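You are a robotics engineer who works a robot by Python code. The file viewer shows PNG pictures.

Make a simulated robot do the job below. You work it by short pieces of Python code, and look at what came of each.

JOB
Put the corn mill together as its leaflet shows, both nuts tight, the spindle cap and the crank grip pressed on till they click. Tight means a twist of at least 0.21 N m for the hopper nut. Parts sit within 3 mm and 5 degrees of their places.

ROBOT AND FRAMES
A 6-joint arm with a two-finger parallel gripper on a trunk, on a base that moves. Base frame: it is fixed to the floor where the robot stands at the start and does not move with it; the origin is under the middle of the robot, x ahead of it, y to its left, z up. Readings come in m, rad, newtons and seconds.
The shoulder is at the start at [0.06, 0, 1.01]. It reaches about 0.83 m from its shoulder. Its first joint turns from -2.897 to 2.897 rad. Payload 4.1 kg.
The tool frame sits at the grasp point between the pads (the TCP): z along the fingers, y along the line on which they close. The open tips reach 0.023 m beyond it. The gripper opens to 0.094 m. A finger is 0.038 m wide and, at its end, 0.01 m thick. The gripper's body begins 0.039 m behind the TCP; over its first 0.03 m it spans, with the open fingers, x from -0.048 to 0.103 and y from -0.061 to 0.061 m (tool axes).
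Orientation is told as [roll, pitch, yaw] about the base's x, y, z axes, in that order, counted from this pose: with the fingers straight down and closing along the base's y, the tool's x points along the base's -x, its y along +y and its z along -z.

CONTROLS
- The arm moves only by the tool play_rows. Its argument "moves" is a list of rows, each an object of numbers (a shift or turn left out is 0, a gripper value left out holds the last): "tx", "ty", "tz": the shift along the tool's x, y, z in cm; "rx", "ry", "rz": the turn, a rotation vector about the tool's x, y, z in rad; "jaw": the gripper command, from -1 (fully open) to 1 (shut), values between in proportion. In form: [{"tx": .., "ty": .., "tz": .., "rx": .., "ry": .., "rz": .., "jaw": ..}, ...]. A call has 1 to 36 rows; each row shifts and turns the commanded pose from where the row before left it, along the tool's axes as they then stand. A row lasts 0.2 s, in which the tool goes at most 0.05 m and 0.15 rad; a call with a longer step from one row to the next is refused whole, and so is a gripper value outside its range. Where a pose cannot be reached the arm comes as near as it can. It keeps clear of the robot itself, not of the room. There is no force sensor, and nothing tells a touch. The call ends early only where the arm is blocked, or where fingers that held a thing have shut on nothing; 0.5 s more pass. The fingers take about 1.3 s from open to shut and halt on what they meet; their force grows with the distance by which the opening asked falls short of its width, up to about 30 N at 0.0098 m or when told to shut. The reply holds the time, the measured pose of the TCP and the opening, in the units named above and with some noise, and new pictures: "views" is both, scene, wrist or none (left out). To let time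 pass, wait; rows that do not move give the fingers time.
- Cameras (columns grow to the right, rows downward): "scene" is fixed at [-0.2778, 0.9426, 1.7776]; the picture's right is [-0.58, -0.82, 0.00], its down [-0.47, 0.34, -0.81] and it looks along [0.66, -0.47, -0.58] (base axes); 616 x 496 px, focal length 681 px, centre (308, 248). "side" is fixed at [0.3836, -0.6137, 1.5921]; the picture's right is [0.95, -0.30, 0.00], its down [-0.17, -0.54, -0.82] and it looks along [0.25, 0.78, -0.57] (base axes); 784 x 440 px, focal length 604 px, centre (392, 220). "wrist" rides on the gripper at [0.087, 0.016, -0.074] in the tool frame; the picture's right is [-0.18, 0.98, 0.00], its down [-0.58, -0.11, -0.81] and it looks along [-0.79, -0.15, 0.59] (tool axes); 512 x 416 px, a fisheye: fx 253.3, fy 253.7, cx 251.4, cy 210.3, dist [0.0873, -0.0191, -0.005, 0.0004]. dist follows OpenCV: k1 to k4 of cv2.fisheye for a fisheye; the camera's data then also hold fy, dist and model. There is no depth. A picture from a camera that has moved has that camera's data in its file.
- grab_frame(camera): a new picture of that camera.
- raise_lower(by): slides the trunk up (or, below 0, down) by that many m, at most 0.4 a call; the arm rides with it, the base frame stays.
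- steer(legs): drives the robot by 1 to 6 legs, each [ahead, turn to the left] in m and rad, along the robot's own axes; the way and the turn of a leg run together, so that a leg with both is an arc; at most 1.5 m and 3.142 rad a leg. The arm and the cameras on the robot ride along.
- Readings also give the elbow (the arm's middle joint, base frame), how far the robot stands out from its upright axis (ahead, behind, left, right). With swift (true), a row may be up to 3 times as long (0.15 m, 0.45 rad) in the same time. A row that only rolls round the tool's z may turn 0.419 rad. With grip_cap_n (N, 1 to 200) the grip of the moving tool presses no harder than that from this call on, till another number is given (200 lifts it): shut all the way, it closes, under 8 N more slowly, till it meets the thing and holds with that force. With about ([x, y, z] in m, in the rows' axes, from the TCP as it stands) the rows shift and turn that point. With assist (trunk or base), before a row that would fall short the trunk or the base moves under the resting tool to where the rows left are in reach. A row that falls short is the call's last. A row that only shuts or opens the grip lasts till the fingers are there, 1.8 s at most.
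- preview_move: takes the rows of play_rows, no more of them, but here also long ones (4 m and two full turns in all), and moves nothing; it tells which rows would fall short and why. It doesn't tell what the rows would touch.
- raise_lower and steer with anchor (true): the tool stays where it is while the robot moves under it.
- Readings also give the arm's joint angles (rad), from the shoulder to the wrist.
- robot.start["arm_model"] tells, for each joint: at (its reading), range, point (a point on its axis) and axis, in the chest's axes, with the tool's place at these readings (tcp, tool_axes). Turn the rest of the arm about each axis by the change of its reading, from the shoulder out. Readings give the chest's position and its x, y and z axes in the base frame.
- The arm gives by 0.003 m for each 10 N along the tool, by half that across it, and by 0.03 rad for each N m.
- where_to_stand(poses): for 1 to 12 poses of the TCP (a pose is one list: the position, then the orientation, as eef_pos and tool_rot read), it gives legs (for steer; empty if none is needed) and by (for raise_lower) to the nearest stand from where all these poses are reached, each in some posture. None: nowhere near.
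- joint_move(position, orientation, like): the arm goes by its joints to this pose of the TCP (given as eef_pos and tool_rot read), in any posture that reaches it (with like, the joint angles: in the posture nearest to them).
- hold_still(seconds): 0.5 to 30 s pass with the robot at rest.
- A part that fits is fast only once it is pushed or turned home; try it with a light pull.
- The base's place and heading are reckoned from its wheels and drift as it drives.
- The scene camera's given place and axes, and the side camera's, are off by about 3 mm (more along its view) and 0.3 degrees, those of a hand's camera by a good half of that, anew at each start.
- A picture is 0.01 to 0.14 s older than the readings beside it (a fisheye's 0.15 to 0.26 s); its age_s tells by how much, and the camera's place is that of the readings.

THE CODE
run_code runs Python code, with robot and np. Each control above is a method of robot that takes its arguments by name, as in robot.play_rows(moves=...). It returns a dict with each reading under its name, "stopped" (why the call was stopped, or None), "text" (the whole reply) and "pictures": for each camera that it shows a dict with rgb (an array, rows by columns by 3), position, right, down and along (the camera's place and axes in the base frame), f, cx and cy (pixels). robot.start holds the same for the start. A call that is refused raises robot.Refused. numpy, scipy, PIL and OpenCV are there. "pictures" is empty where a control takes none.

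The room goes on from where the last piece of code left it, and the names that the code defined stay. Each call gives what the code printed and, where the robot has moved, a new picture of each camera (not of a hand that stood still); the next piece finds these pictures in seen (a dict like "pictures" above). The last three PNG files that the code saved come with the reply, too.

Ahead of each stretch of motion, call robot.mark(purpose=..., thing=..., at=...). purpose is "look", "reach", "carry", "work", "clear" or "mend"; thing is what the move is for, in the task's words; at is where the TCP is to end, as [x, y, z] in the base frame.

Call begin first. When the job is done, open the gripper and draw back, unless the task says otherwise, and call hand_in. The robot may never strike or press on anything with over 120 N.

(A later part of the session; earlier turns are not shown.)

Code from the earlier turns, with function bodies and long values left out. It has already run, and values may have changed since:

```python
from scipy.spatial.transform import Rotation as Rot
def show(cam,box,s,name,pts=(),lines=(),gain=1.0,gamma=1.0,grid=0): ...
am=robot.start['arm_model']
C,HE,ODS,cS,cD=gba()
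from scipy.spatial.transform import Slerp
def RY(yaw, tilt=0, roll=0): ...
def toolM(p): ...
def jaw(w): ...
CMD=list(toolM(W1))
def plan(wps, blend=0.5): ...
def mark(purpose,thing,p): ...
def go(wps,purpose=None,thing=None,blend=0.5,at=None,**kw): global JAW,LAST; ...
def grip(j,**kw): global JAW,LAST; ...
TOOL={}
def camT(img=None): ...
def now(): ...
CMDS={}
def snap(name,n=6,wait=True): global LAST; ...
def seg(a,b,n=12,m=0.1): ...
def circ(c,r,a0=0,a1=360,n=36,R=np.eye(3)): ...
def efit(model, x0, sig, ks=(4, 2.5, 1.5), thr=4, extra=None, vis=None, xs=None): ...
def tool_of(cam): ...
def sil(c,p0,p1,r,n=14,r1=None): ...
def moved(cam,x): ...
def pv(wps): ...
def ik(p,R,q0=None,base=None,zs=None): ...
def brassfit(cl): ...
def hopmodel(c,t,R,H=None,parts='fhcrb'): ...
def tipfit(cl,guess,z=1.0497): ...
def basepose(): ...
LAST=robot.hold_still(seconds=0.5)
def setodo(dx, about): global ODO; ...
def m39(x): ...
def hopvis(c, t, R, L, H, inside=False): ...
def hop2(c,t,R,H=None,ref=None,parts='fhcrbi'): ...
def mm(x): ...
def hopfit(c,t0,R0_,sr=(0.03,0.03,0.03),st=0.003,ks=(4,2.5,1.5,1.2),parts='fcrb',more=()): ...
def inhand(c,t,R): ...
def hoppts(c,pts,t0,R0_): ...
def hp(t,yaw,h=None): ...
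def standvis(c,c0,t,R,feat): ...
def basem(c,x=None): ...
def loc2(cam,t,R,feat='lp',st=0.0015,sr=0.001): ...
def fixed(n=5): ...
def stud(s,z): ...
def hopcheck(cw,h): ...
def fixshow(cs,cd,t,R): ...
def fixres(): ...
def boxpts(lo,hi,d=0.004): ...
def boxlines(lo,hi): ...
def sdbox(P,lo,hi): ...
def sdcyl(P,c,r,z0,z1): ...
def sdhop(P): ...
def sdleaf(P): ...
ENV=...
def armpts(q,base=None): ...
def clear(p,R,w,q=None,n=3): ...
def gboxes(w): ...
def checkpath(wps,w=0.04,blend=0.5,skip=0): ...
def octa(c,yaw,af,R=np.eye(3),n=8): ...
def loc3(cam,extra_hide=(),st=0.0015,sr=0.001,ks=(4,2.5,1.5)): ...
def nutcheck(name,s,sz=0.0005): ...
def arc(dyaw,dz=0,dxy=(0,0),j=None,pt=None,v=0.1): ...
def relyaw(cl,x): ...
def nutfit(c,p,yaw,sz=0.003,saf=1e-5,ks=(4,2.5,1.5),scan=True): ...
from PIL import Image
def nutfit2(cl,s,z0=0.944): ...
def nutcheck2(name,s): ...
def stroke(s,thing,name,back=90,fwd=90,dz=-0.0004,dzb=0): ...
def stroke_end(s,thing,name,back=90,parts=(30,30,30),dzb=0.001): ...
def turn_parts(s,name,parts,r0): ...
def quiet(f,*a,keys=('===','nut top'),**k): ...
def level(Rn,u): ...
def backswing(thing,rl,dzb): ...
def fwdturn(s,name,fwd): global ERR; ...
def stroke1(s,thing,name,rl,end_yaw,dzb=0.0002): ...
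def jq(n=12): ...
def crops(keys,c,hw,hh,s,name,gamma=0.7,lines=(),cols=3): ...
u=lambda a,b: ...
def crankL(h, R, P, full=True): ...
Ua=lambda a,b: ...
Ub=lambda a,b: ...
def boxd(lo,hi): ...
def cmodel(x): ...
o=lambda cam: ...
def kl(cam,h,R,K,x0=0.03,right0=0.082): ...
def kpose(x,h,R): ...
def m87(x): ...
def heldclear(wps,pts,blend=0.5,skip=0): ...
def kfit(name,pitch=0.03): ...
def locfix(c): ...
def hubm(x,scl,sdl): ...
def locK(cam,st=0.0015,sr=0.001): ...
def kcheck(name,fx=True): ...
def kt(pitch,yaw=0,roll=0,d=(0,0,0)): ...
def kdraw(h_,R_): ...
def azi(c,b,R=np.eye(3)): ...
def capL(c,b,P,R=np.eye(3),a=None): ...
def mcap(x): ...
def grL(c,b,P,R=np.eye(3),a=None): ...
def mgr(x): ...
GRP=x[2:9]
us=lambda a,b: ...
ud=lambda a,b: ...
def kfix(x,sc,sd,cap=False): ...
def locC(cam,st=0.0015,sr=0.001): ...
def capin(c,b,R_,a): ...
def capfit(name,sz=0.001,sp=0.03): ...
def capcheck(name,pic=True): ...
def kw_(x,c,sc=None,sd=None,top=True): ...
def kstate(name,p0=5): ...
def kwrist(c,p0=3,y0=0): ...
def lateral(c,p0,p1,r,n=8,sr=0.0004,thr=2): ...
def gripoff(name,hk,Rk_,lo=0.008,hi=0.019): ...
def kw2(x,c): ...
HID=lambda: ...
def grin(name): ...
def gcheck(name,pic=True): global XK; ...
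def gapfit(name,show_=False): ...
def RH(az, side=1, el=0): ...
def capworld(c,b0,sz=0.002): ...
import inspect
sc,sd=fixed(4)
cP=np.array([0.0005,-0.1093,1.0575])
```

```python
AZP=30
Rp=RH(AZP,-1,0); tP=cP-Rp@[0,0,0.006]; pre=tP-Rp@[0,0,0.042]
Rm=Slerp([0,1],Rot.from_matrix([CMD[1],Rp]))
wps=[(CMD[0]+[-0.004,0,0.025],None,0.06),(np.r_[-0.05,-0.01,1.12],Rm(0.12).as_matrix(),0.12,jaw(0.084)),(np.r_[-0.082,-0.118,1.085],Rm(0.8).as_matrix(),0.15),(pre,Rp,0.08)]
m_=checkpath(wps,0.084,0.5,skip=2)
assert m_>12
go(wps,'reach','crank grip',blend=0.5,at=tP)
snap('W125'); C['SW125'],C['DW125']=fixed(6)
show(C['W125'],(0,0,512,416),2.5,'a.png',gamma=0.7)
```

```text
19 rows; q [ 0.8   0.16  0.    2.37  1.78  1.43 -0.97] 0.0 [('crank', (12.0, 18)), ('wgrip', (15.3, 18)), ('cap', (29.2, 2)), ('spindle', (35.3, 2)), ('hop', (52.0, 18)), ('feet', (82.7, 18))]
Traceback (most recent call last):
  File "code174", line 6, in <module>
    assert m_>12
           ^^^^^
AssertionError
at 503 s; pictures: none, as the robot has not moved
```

```python
go(wps,'reach','crank grip',blend=0.5,at=tP)
snap('W125'); C['SW125'],C['DW125']=fixed(6)
show(C['W125'],(0,0,512,416),2.5,'a.png',gamma=0.7)
```

```text
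tool [-0.0411 -0.1335  1.056 ] [-59.9   -0.07  90.01] err mm [ 0.02 -0.19 -1.45] deg [0.07 0.03 0.1 ] spread [-2.8 -1.2  0.1 -1.2 -0.4  0.1]
  stopped None grip 0.084 q [0.803, 0.168, 0.0, 2.367, 1.775, 1.431, -0.977] trunk [-0.44, 0.15] t 507.3
tool [-0.0415 -0.1334  1.0563] [-59.9   -0.02  89.95] err mm [-0.4  -0.09 -1.16] deg [-0.01  0.05  0.1 ] spread [-2.8 -1.2  0.2 -1.3 -0.9  0.4]
at 508 s; pictures: scene, wrist, side, a.png
```

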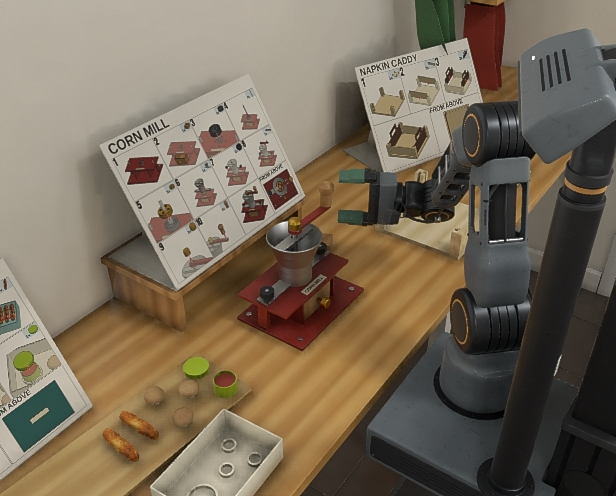

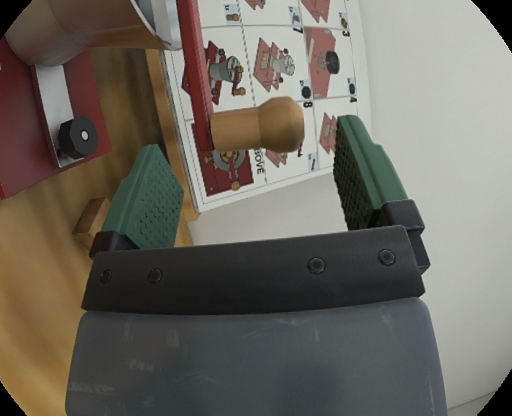

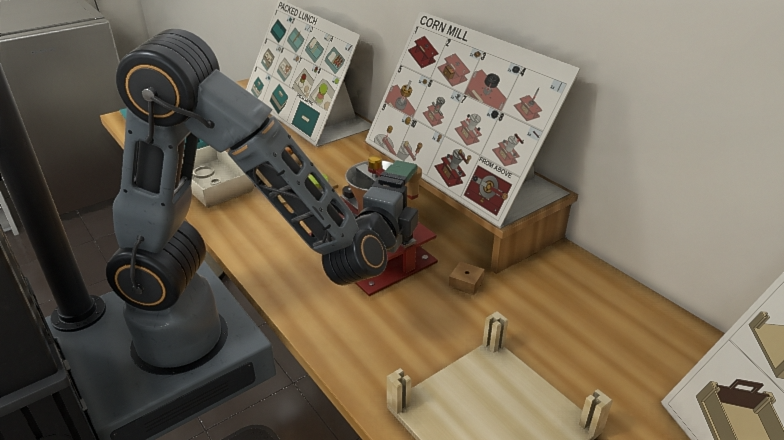

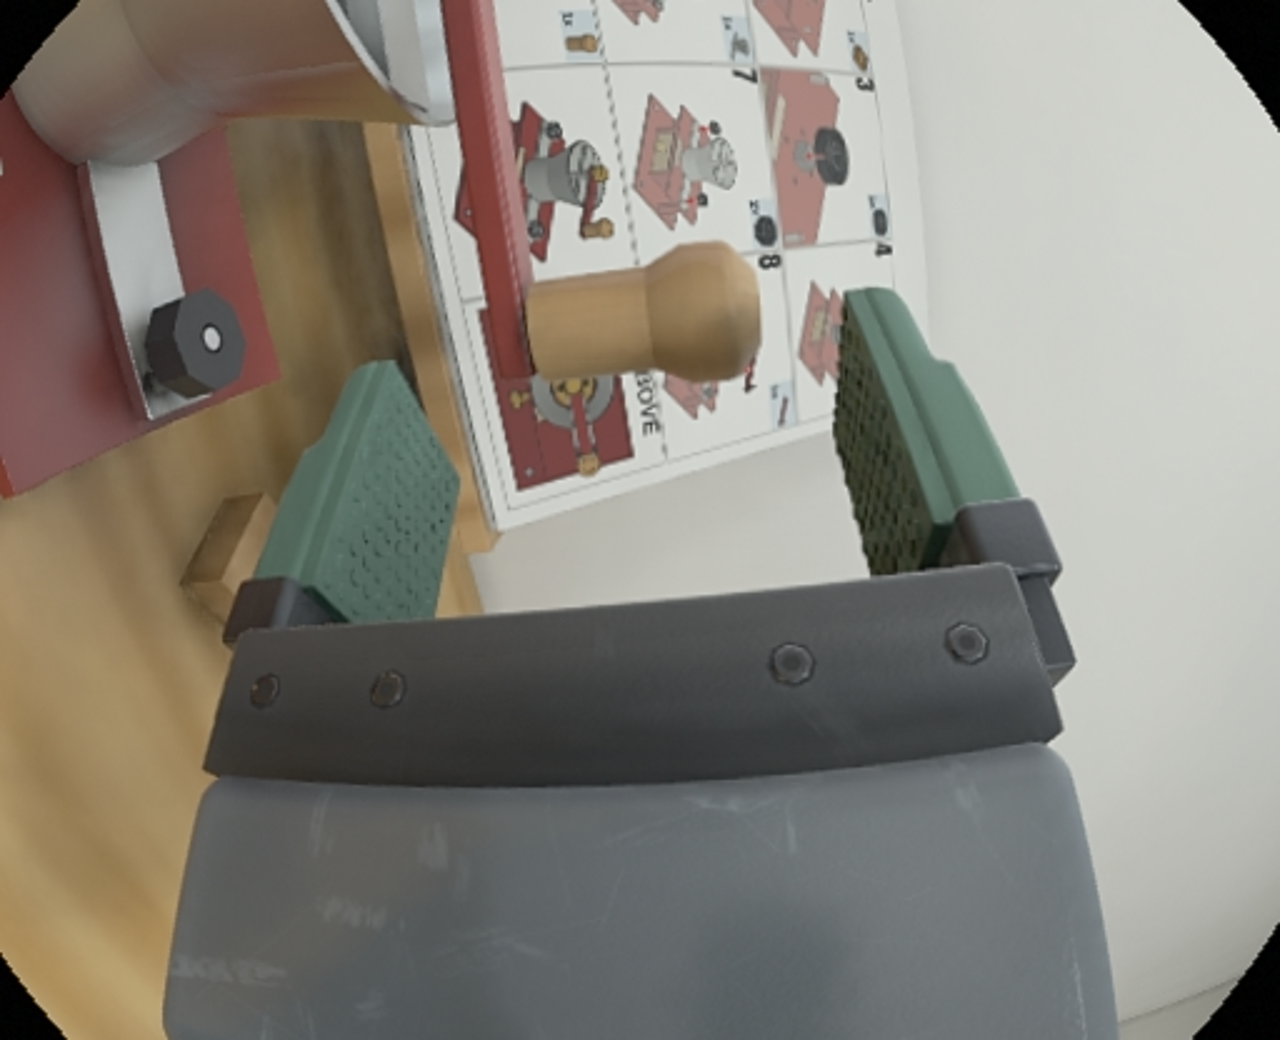

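```python
def stackL(c,x):
    h_,R_=kt(np.degrees(x[0]),np.degrees(x[1]),np.degrees(x[2]),x[3:6]); T=lambda *p:h_+R_@np.array(p); w=0.0079
    b=T(0.1093,0,x[6])
    return h_,R_,T,b
c=C['W125']; x0=np.r_[np.radians([1.56,-0.25,-0.3]),-0.0003,-0.001,0.0003,0.0005]
h_,R_,T_,b=stackL(c,x0); w=0.0079
L=[l for _,l in grL(c,b,GRP,R_)]+[seg(T_(0.04,s*w,z),T_(0.118,s*w,z),20,0) for s in (1,-1) for z in (0,-0.008)]+[seg(T_(0.118,-w,0),T_(0.118,-w,-0.008),4,0)]
show(c,(170,60,320,170),8,'a.png',gamma=0.8,lines=L); show(c,(170,60,320,170),8,'b.png',gamma=0.8)
```

```text
at 508 s; pictures: a.png, b.png
```

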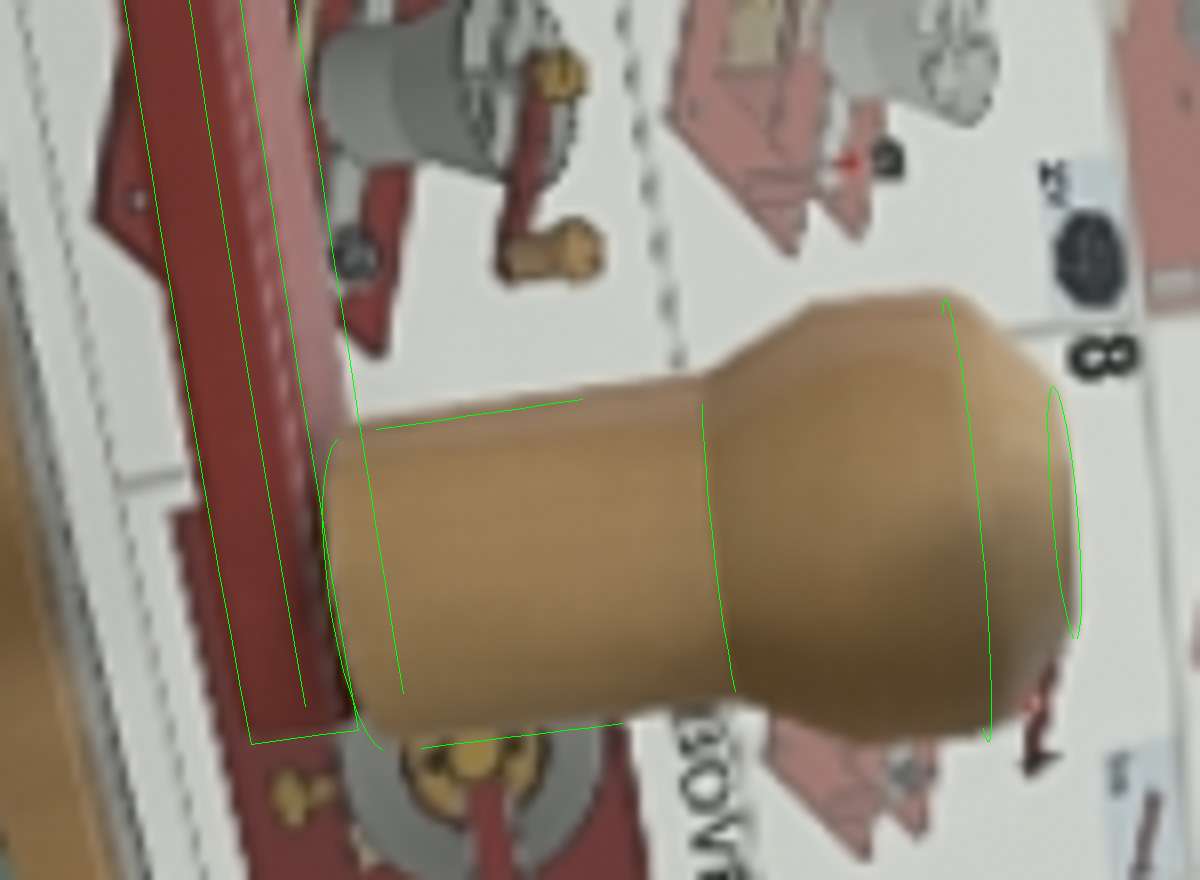

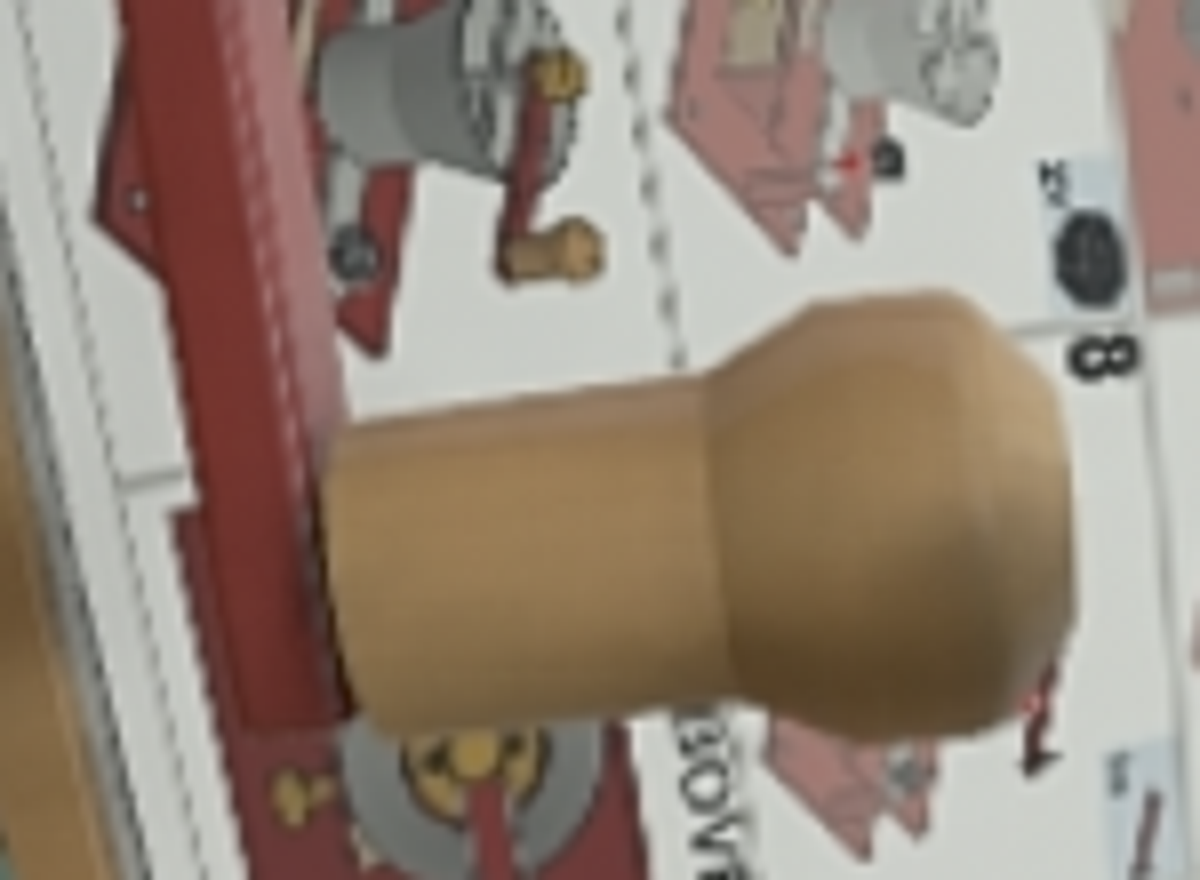

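```python
GR2=np.array([0.0118,0.0263,0.012,0.016,0.0436,0.009,0.0503])
def stackM(c,x):
    h_,R_,T,b=stackL(c,x); w=0.0079; a=azi(c,b,R_); u=R_[:,2]
    o=[(c,seg(T(0.05,-w,-0.008),T(0.104,-w,-0.008),26,0)),(c,seg(T(0.04,w,0),T(0.085,w,0),24,0))]
    o+=[(c,circ(b,GR2[0],a-60,a+60,16,R_))]+sil(c,b+u*0.003,b+u*0.024,GR2[0],12)+[(c,circ(b+u*GR2[1],GR2[2],a-55,a+55,12,R_))]+sil(c,b+u*0.0355,b+u*0.043,GR2[3],6)
    up=(c.t-b)@u>GR2[6]+x[7]
    o+=[(c,circ(b+u*(GR2[6]+x[7]),GR2[5],a+(180 if up else 0)-55,a+(180 if up else 0)+55,14,R_))]
    return o
def stackfit(name,x0,sig=(.02,.02,.005,.001,.001,.0004,.002,.0005),draw=False,pr=True):
    c=C[name]; x=efit(lambda x:stackM(c,x),x0,sig,ks=(3,2,1.5)); h_,R_,T,b=stackL(c,x); t,R=tool_of(c)
    bot=T(0.1093,0,-0.008); top=b+R_[:,2]*(GR2[6]+x[7])
    if pr:
        print(name,'pitch,yaw,roll',np.degrees(x[:3]).round(2),'d',(x[3:6]*1000).round(2),'gap',round(x[6]*1000,2),'dh',round(x[7]*1000,2),efit.info['n'],round(efit.info['rms'],2),'sd',(efit.info['sd']*1000).round(2))
        print('   bot',bot,'top',top,'H',round(np.linalg.norm(top-bot)*1000,2),'in tool: bot',((bot-t)@R*1000).round(2),'top',((top-t)@R*1000).round(2),'axis',np.degrees(R_[:,2]@R)[[0,2]].round(2))
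    if draw:
        u,v=c.proj((top+bot)/2).round().astype(int); show(c,(u-80,v-60,u+80,v+50),7,'a.png',gamma=0.8,lines=[l for _,l in stackM(c,x)])
    return x,bot,top
xs125,bot125,top125=stackfit('W125',np.r_[x0,0],draw=True)
# fingers: tip edges in the tool frame
ct=camT(); ct.img=C['W125'].img
if hasattr(ct,'sm3'): del ct.sm3
LF=[]
for s in (1,-1):
    y=-0.0004+s*0.042
    LF+=[seg([-0.019,y,0.023],[0.019,y,0.023],12,0),seg([0.019,y,0.023],[0.019,y,-0.025],12,0),seg([-0.019,y,0.023],[-0.019,y,-0.01],12,0)]
show(ct,(80,100,440,270),3.5,'b.png',gamma=0.7,lines=LF)
```

```text
W125 pitch,yaw,roll [ 1.91  0.61 -0.2 ] d [-0.99 -0.13 -0.06] gap 1.54 dh 0.1 118 0.19 sd [2.21 7.24 3.9  0.71 0.08 0.19 0.11 0.12]
   bot [ 0.0011 -0.1082  1.026 ] top [ 0.0013 -0.1102  1.0859] H 59.94 in tool: bot [  0.45 -30.3   49.52] top [-1.37 29.6  48.67] axis [-1.74 -0.81]
at 508 s; pictures: a.png, b.png
```

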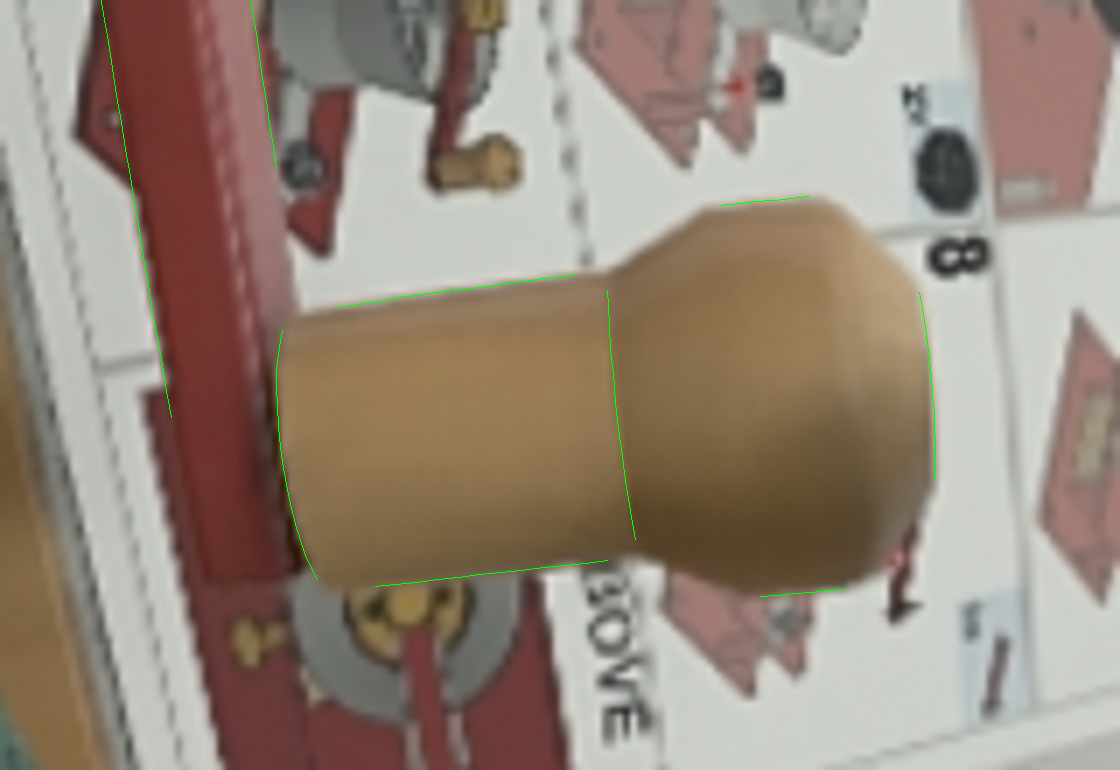

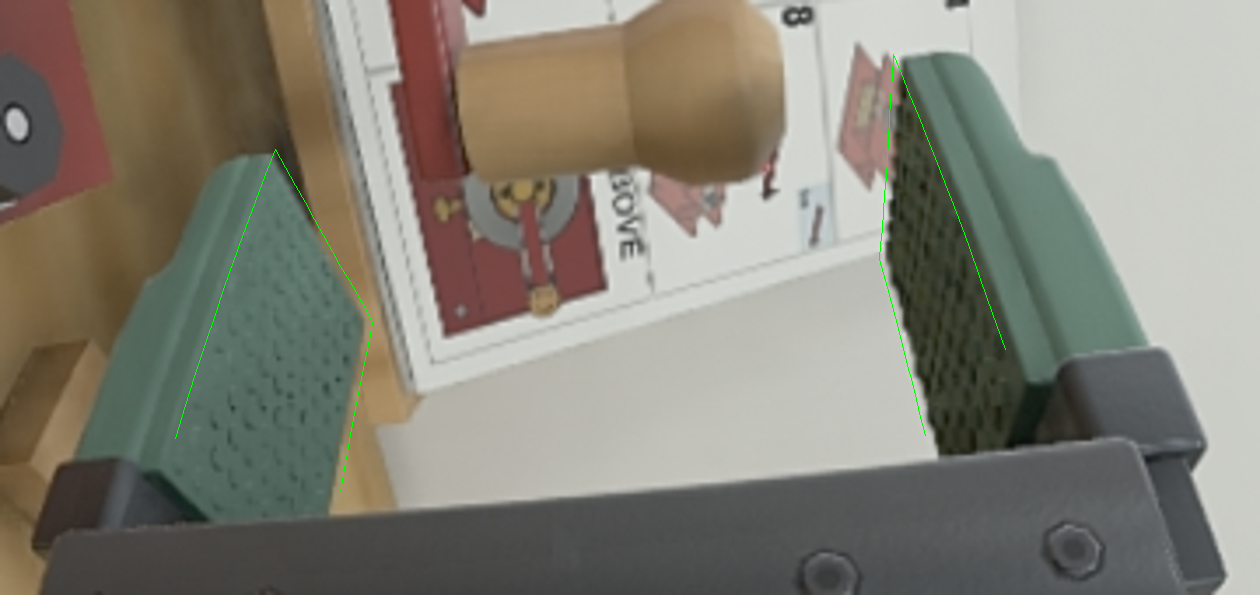

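```python
t,R=TOOL['W125']
Rq=Rot.from_euler('x',np.radians(0.8)).as_matrix()@Rp
cq=(bot125+top125)/2+[0,0.0004,0.002]
tq=cq-Rq@[0,-0.0004,0.006]
print(tq,CMD[0]+(tq-t))
go([(CMD[0]+(tq-t),Rq@R.T@CMD[1],0.05,jaw(0.074))],'reach','crank grip',blend=0.4)
snap('W126'); C['SW126'],C['DW126']=fixed(4)
xs126,bot126,top126=stackfit('W126',xs125,draw=True)
```

```text
[-0.004  -0.1118  1.0583] [-0.0036 -0.1117  1.0595]
tool [-0.004  -0.1114  1.0594] [-60.25  -0.63  90.36] err mm [-0.44  0.33 -0.03] deg [-0.08  0.05 -0.15] spread [-0.8 -1.5 -1.2 -0.3 -0.8 -0.3]
  stopped None grip 0.0742 q [0.672, 0.192, 0.0, 2.323, 1.89, 1.354, -0.969] trunk [-0.44, 0.15] t 509.5
tool [-0.0042 -0.1116  1.0595] [-60.29  -0.61  90.37] err mm [-0.66  0.1   0.06] deg [-0.1   0.03 -0.19] spread [-0.8 -1.5 -1.1 -0.1 -1.6 -0.4]
W126 pitch,yaw,roll [ 2.03  0.33 -0.1 ] d [-0.77  0.28  0.06] gap 1.59 dh 0.21 111 0.26 sd [2.39 6.26 3.67 0.63 0.1  0.22 0.14 0.11]
   bot [ 0.0008 -0.1078  1.0259] top [ 0.001  -0.1099  1.086 ] H 60.11 in tool: bot [  0.46 -33.67   6.07] top [-0.81 26.42  5.51] axis [-1.22 -0.54]
at 510 s; pictures: scene, wrist, side, a.png
```

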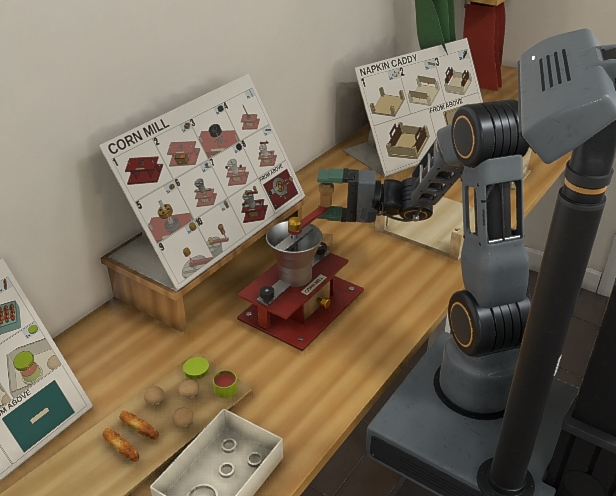

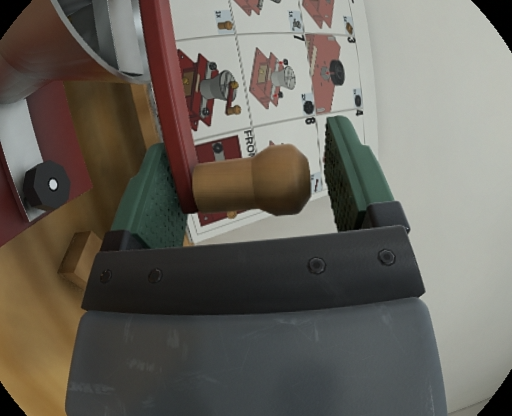

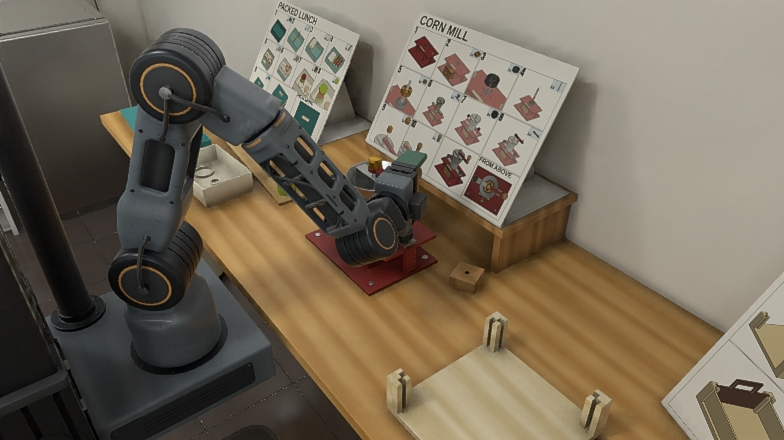

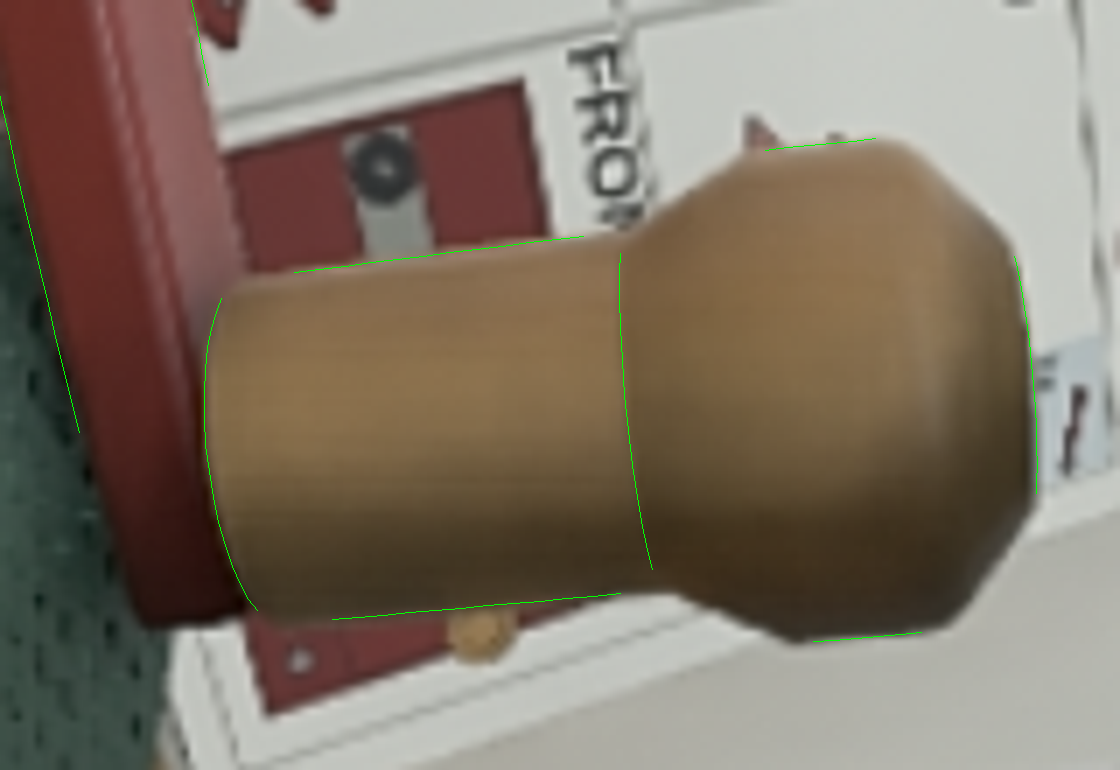

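```python
mark('work','crank grip',CMD[0])
grip(1,grip_cap_n=4)
snap('W127'); C['SW127'],C['DW127']=fixed(4)
x0=xs126.copy(); x0[0]=np.radians(0.4)
xs127,bot127,top127=stackfit('W127',x0,draw=True); print(LAST['grip_width'])
```

```text
tool [-0.0042 -0.1108  1.0587] [-60.27  -0.5   90.28] err mm [-0.66  0.93 -0.72] deg [-0.23  0.05 -0.17] spread [-2.3 -1.6 -0.5  0.1 -1.6 -0.3]
  stopped None grip 0.0594 q [0.672, 0.194, 0.0, 2.323, 1.89, 1.354, -0.974] trunk [-0.44, 0.15] t 515.2
tool [-0.0042 -0.1108  1.0587] [-60.27  -0.5   90.28] err mm [-0.66  0.93 -0.72] deg [-0.23  0.05 -0.17] spread [-2.3 -1.6 -0.5  0.1 -1.6 -0.3]
W127 pitch,yaw,roll [ 0.42  0.44 -0.15] d [-0.68  1.26  0.4 ] gap 0.4 dh 0.29 108 0.24 sd [2.33 6.21 3.56 0.63 0.1  0.21 0.13 0.11]
   bot [ 0.0011 -0.1068  1.0291] top [ 0.0013 -0.1073  1.0881] H 58.99 in tool: bot [  0.49 -29.64   6.43] top [ 0.55 29.35  6.64] axis [0.06 0.21]
0.0594
at 518 s; pictures: scene, wrist, side, a.png
```

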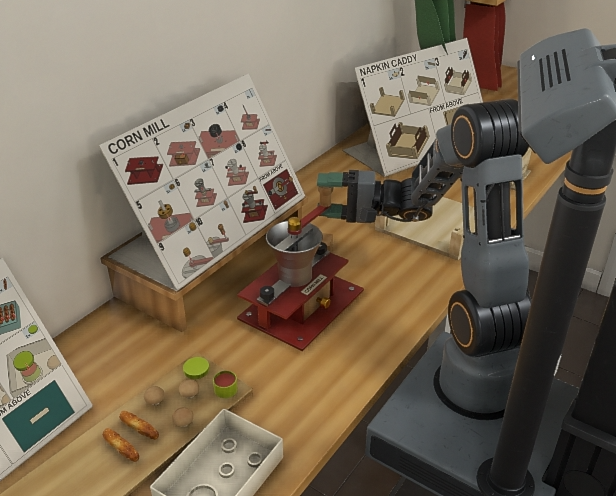

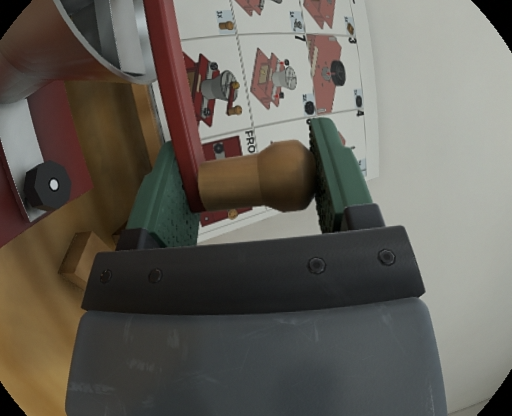

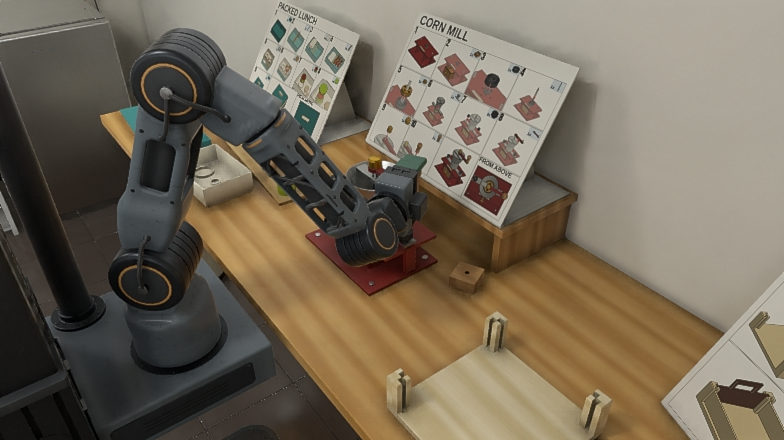

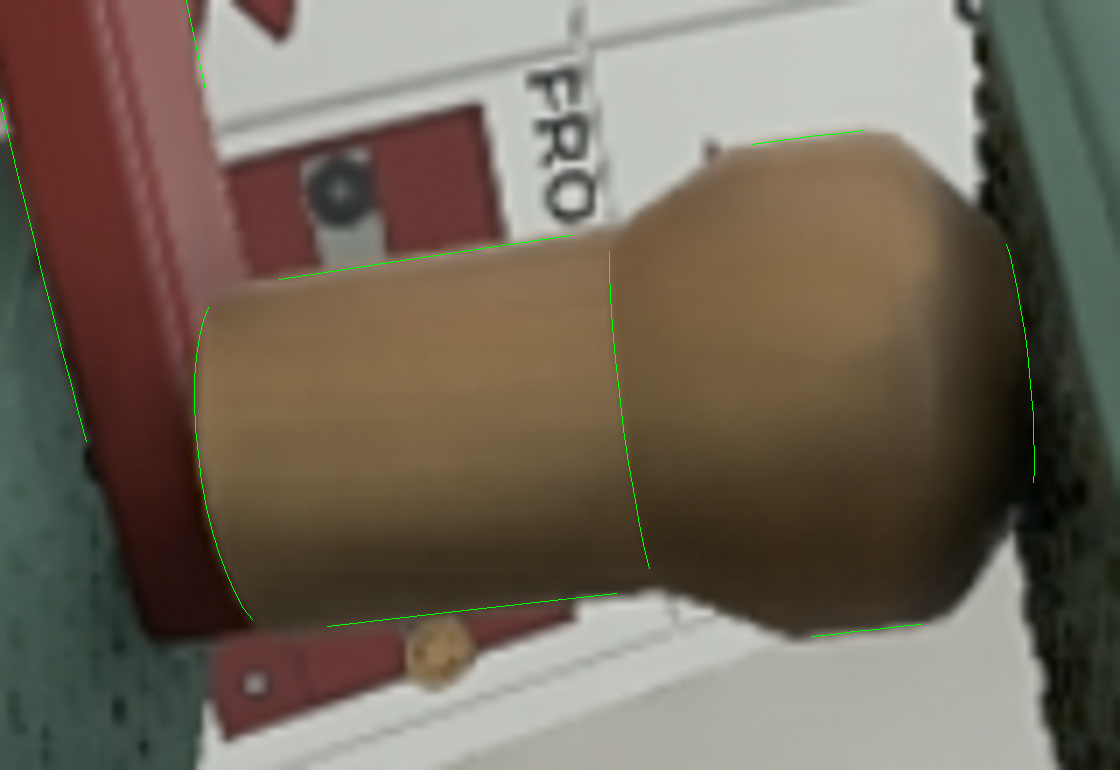

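```python
grip(1,grip_cap_n=200)
snap('W128'); C['SW128'],C['DW128']=fixed(4)
xs128,bot128,top128=stackfit('W128',xs127,draw=True); print(LAST['grip_width'])
```

```text
tool [-0.0041 -0.1107  1.059 ] [-60.21  -0.31  90.1 ] err mm [-0.58  1.   -0.44] deg [-0.49  0.12 -0.11] spread [-2.3 -1.6 -0.4 -0.  -1.6 -0.4]
  stopped None grip 0.0587 q [0.672, 0.192, 0.0, 2.323, 1.888, 1.351, -0.974] trunk [-0.44, 0.15] t 520.9
tool [-0.0041 -0.1106  1.0588] [-60.17  -0.27  90.08] err mm [-0.53  1.07 -0.63] deg [-0.53  0.11 -0.07] spread [-2.3 -1.1 -1.6  0.1 -1.6 -0.8]
W128 pitch,yaw,roll [ 0.23  0.59 -0.26] d [-1.09  1.37  0.29] gap 0.32 dh 1.18 105 0.24 sd [2.32 6.22 3.56 0.63 0.1  0.21 0.13 0.13]
   bot [ 0.001  -0.1067  1.0294] top [ 0.0012 -0.107   1.0892] H 59.8 in tool: bot [  0.71 -29.48   6.29] top [ 0.65 30.32  6.5 ] axis [-0.06  0.2 ]
0.0586
at 524 s; pictures: scene, wrist, side, a.png
```

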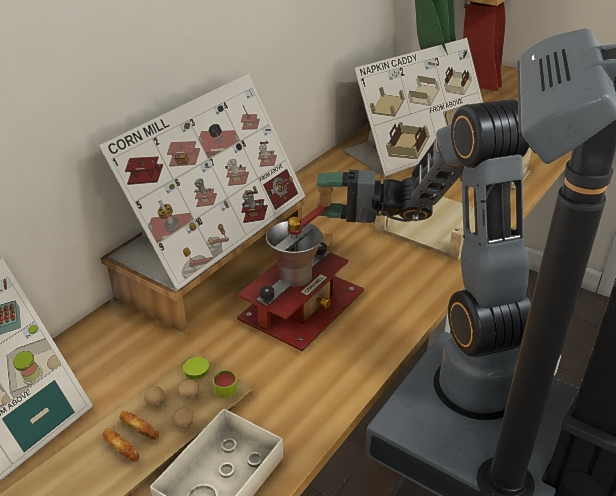

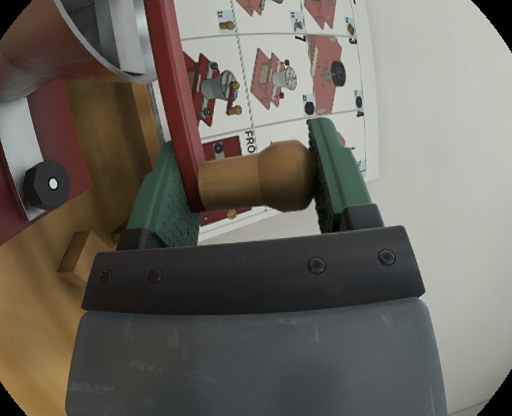

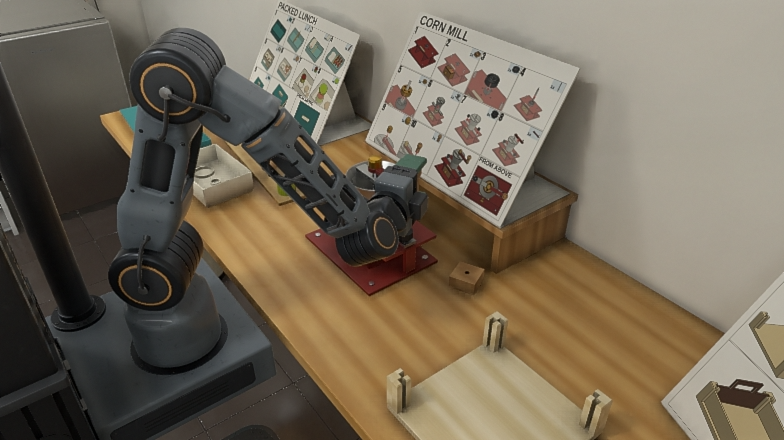

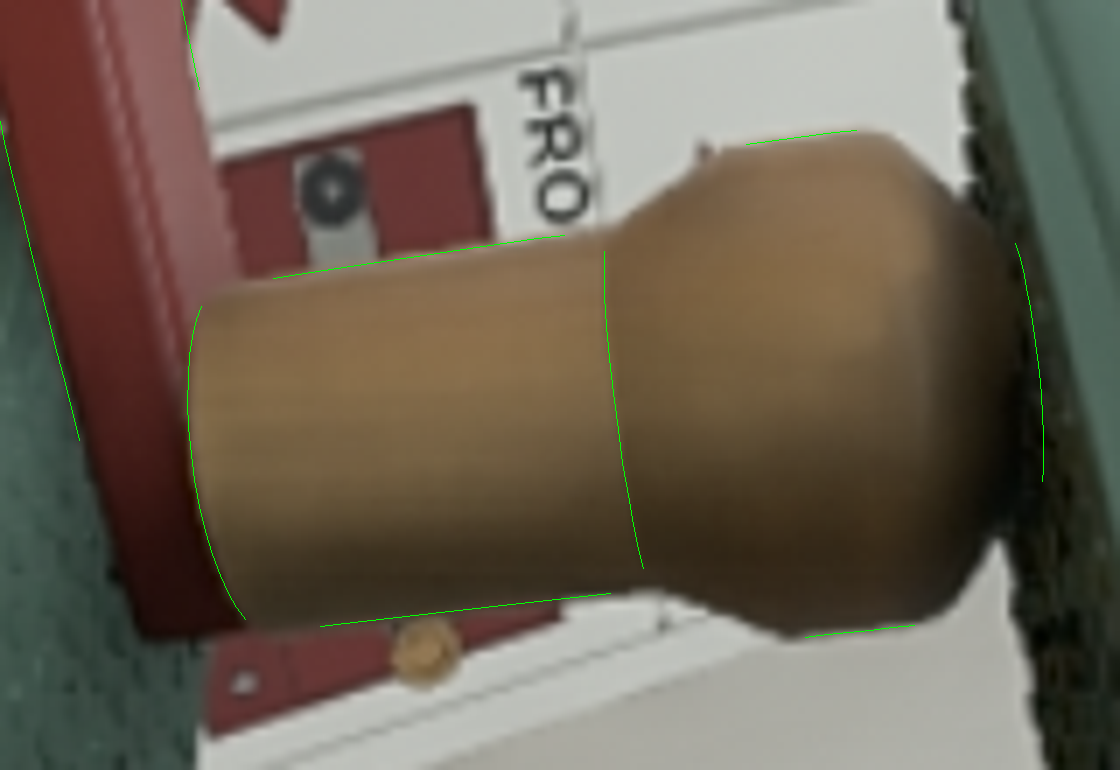

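```python
mark('clear','crank grip',CMD[0])
grip(jaw(0.082))
snap('W129'); C['SW129'],C['DW129']=fixed(4)
x0=xs126.copy(); x0[6]=0.001
xs129,bot129,top129=stackfit('W129',x0,draw=True); print(LAST['grip_width'])
crops(['W126','W128','W129'],np.r_[0.001,-0.108,1.04],30,45,7,'b.png',0.6)
```

```text
tool [-0.0039 -0.1107  1.0592] [-60.23  -0.79  90.54] err mm [-0.32  0.98 -0.24] deg [ 0.15 -0.03 -0.13] spread [-0.8 -2.2 -0.5  0.1 -1.  -0. ]
  stopped None grip 0.0814 q [0.67, 0.195, 0.0, 2.323, 1.894, 1.358, -0.97] trunk [-0.44, 0.15] t 525.3
tool [-0.0039 -0.1107  1.059 ] [-60.23  -0.8   90.5 ] err mm [-0.32  1.   -0.49] deg [ 0.14  0.02 -0.13] spread [-0.8 -2.1 -0.4  0.1 -1.   0.2]
W129 pitch,yaw,roll [ 1.72  0.58 -0.18] d [-0.67  1.04  0.22] gap 0.2 dh 0.11 112 0.24 sd [2.33 6.13 3.59 0.62 0.1  0.21 0.13 0.11]
   bot [ 0.0014 -0.107   1.0266] top [ 0.0016 -0.1088  1.0852] H 58.61 in tool: bot [  0.13 -32.43   6.11] top [-0.68 26.18  5.92] axis [-0.79 -0.18]
0.0814
at 526 s; pictures: scene, wrist, side, a.png, b.png
```

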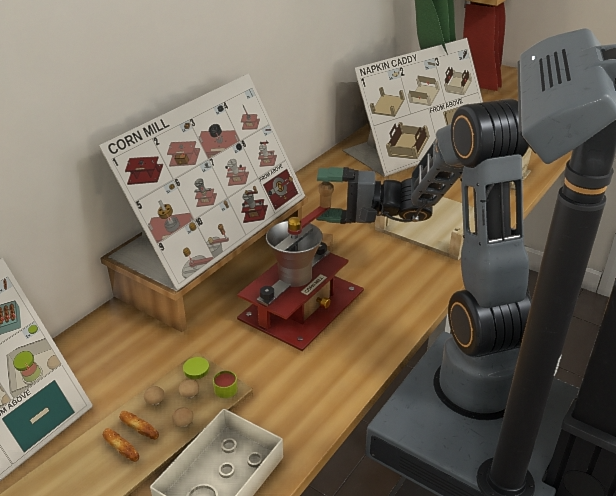

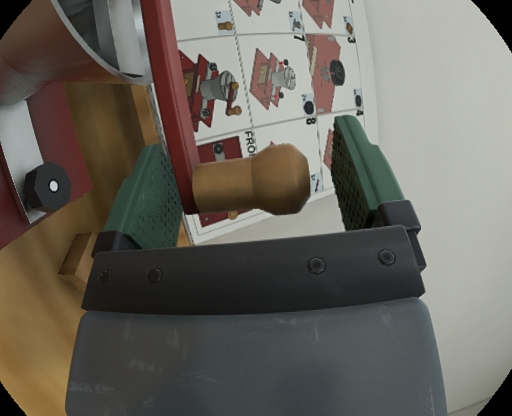

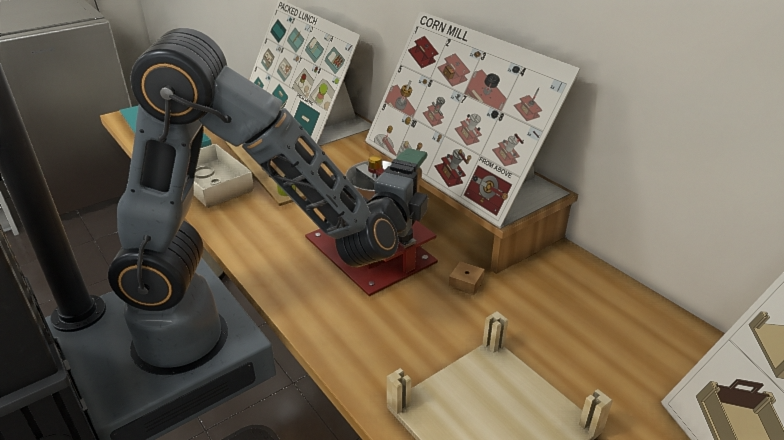

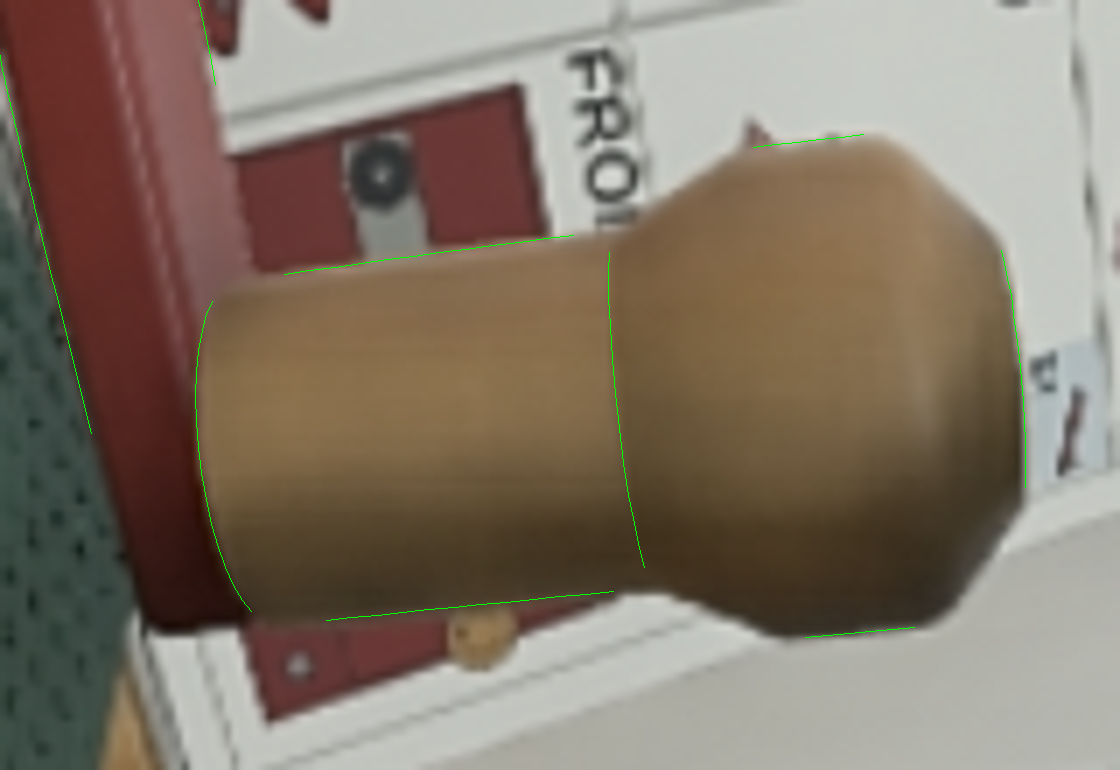

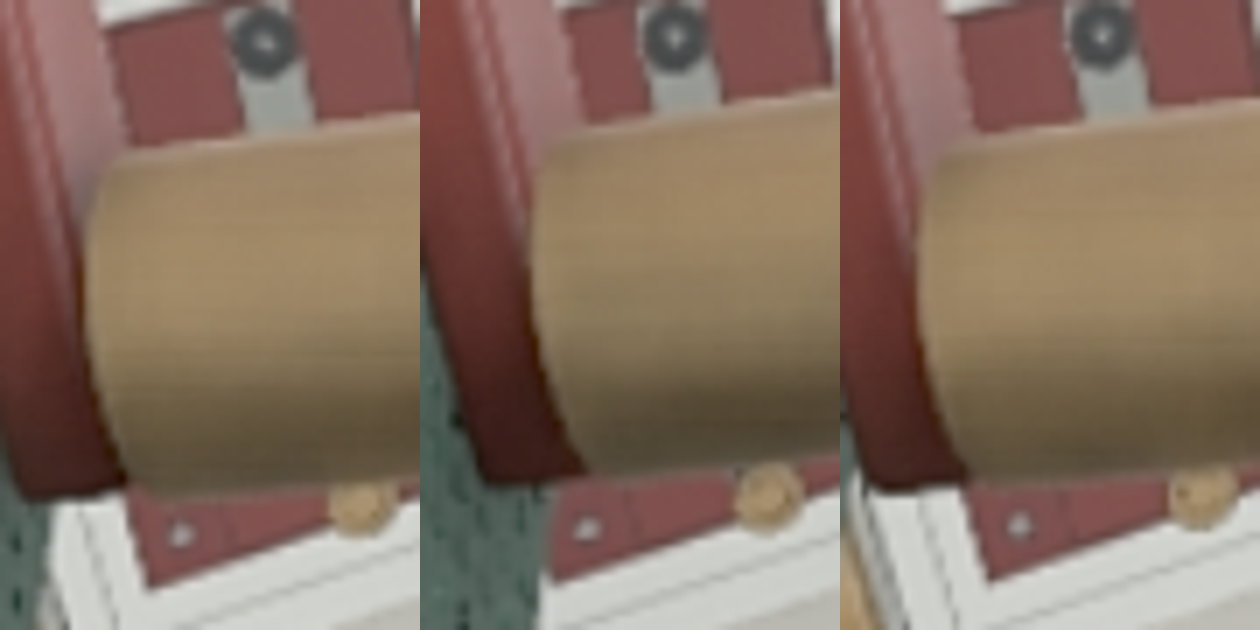

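```python
Rv=RY(-90); gP=np.array([0.0010,-0.1092,1.086])
Rm=Slerp([0,1],Rot.from_matrix([CMD[1],Rv])); back=CMD[0]-CMD[1]@[0,0,0.05]
wps=[(back,None,0.08),(back+[-0.008,-0.003,0.04],Rm(0.3).as_matrix(),0.12,jaw(0.056)),(np.r_[-0.025,-0.12,1.135],Rm(0.8).as_matrix(),0.12),(gP+[0,0,0.04],Rv,0.1),(gP+[0,0,0.006],None,0.06)]
checkpath(wps,0.082,0.5,skip=3); checkpath(wps,0.056,0.5,skip=6)
rows,path,_=plan(wps,0.5)
for i,(p,R) in enumerate(path): print(i,p.round(3),rows[i].get('jaw'),clear(p,R,0.082,None,2),clear(p,R,0.056,None,2))
print(robot.preview_move(moves=rows)['text'][:200])
```

```text
20 rows; q [ 0.26  0.17  0.    1.63 -0.    1.34  1.31] 0.0 [('crank', (8.0, 3)), ('wgrip', (16.0, 3)), ('hop', (49.8, 3)), ('feet', (86.6, 3)), ('cap', (86.9, 19))]
20 rows; q [ 0.26  0.17  0.    1.63 -0.    1.34  1.31] 0.0 [('wgrip', (11.5, 17)), ('crank', (22.8, 19)), ('hop', (61.4, 19)), ('cap', (82.3, 19))]
0 [-0.006 -0.113  1.059] -0.7391304347826089 [('crank', 6.1), ('wgrip', 13.3)] [('crank', -6.9), ('wgrip', 0.3)]
1 [-0.015 -0.118  1.059] -0.7391304347826089 [('crank', 6.2), ('wgrip', 13.3)] [('crank', -6.8), ('wgrip', 0.3)]
2 [-0.028 -0.125  1.059] -0.7391304347826089 [('crank', 6.4), ('wgrip', 13.3)] [('crank', -6.4), ('wgrip', 0.3)]
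3 [-0.04  -0.132  1.061] -0.7391304347826089 [('crank', 8.0), ('wgrip', 16.0)] [('crank', 5.8), ('wgrip', 6.8)]
4 [-0.047 -0.136  1.067] -0.18769883351007421 [('crank', 17.6), ('wgrip', 21.5)] [('wgrip', 14.7), ('crank', 16.5)]
5 [-0.051 -0.138  1.078] -0.18769883351007421 [('crank', 26.8), ('wgrip', 28.4)] [('wgrip', 19.5), ('crank', 24.7)]
6 [-0.053 -0.139  1.089] -0.18769883351007421 [('wgrip', 34.2), ('crank', 35.2)] [('wgrip', 24.7), ('crank', 33.9)]
7 [-0.052 -0.138  1.099] -0.18769883351007421 [('wgrip', 37.6), ('crank', 42.4)] [('wgrip', 28.1), ('crank', 41.5)]
8 [-0.049 -0.136  1.106] -0.18769883351007421 [('wgrip', 38.7), ('crank', 47.5)] [('wgrip', 29.3), ('crank', 46.5)]
9 [-0.044 -0.132  1.113] -0.18769883351007421 [('wgrip', 38.5), ('crank', 51.2)] [('wgrip', 29.6), ('crank', 47.0)]
10 [-0.039 -0.129  1.119] -0.18769883351007421 [('wgrip', 38.4), ('crank', 55.3)] [('wgrip', 30.4), ('crank', 48.3)]
11 [-0.033 -0.125  1.125] -0.18769883351007421 [('wgrip', 38.4), ('crank', 57.8)] [('wgrip', 31.6), ('crank', 51.0)]
12 [-0.027 -0.122  1.13 ] -0.18769883351007421 [('wgrip', 37.6), ('crank', 60.6)] [('wgrip', 32.0), ('crank', 53.7)]
13 [-0.019 -0.118  1.132] -0.18769883351007421 [('wgrip', 34.0), ('crank', 59.9)] [('wgrip', 29.2), ('crank', 53.4)]
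14 [-0.009 -0.114  1.129] -0.18769883351007421 [('wgrip', 29.6), ('crank', 55.5)] [('wgrip', 23.2), ('crank', 48.9)]
15 [-0.002 -0.11   1.122] -0.18769883351007421 [('wgrip', 26.2), ('crank', 50.1)] [('wgrip', 16.3), ('crank', 42.3)]
16 [ 0.001 -0.109  1.113] -0.18769883351007421 [('wgrip', 24.6), ('crank', 44.0)] [('wgrip', 11.8), ('crank', 34.6)]
17 [ 0.001 -0.109  1.102] -0.18769883351007421 [('wgrip', 24.5), ('crank', 38.3)] [('wgrip', 11.5), ('crank', 27.0)]
18 [ 0.001 -0.109  1.095] -0.18769883351007421 [('wgrip', 24.5), ('crank', 36.0)] [('wgrip', 11.5), ('crank', 23.6)]
19 [ 0.001 -0.109  1.092] -0.18769883351007421 [('wgrip', 24.5), ('crank', 35.5)] [('wgrip', 11.5), ('crank', 22.8)]
every row is in reach
at 526 s; pictures: scene, wrist, side
```

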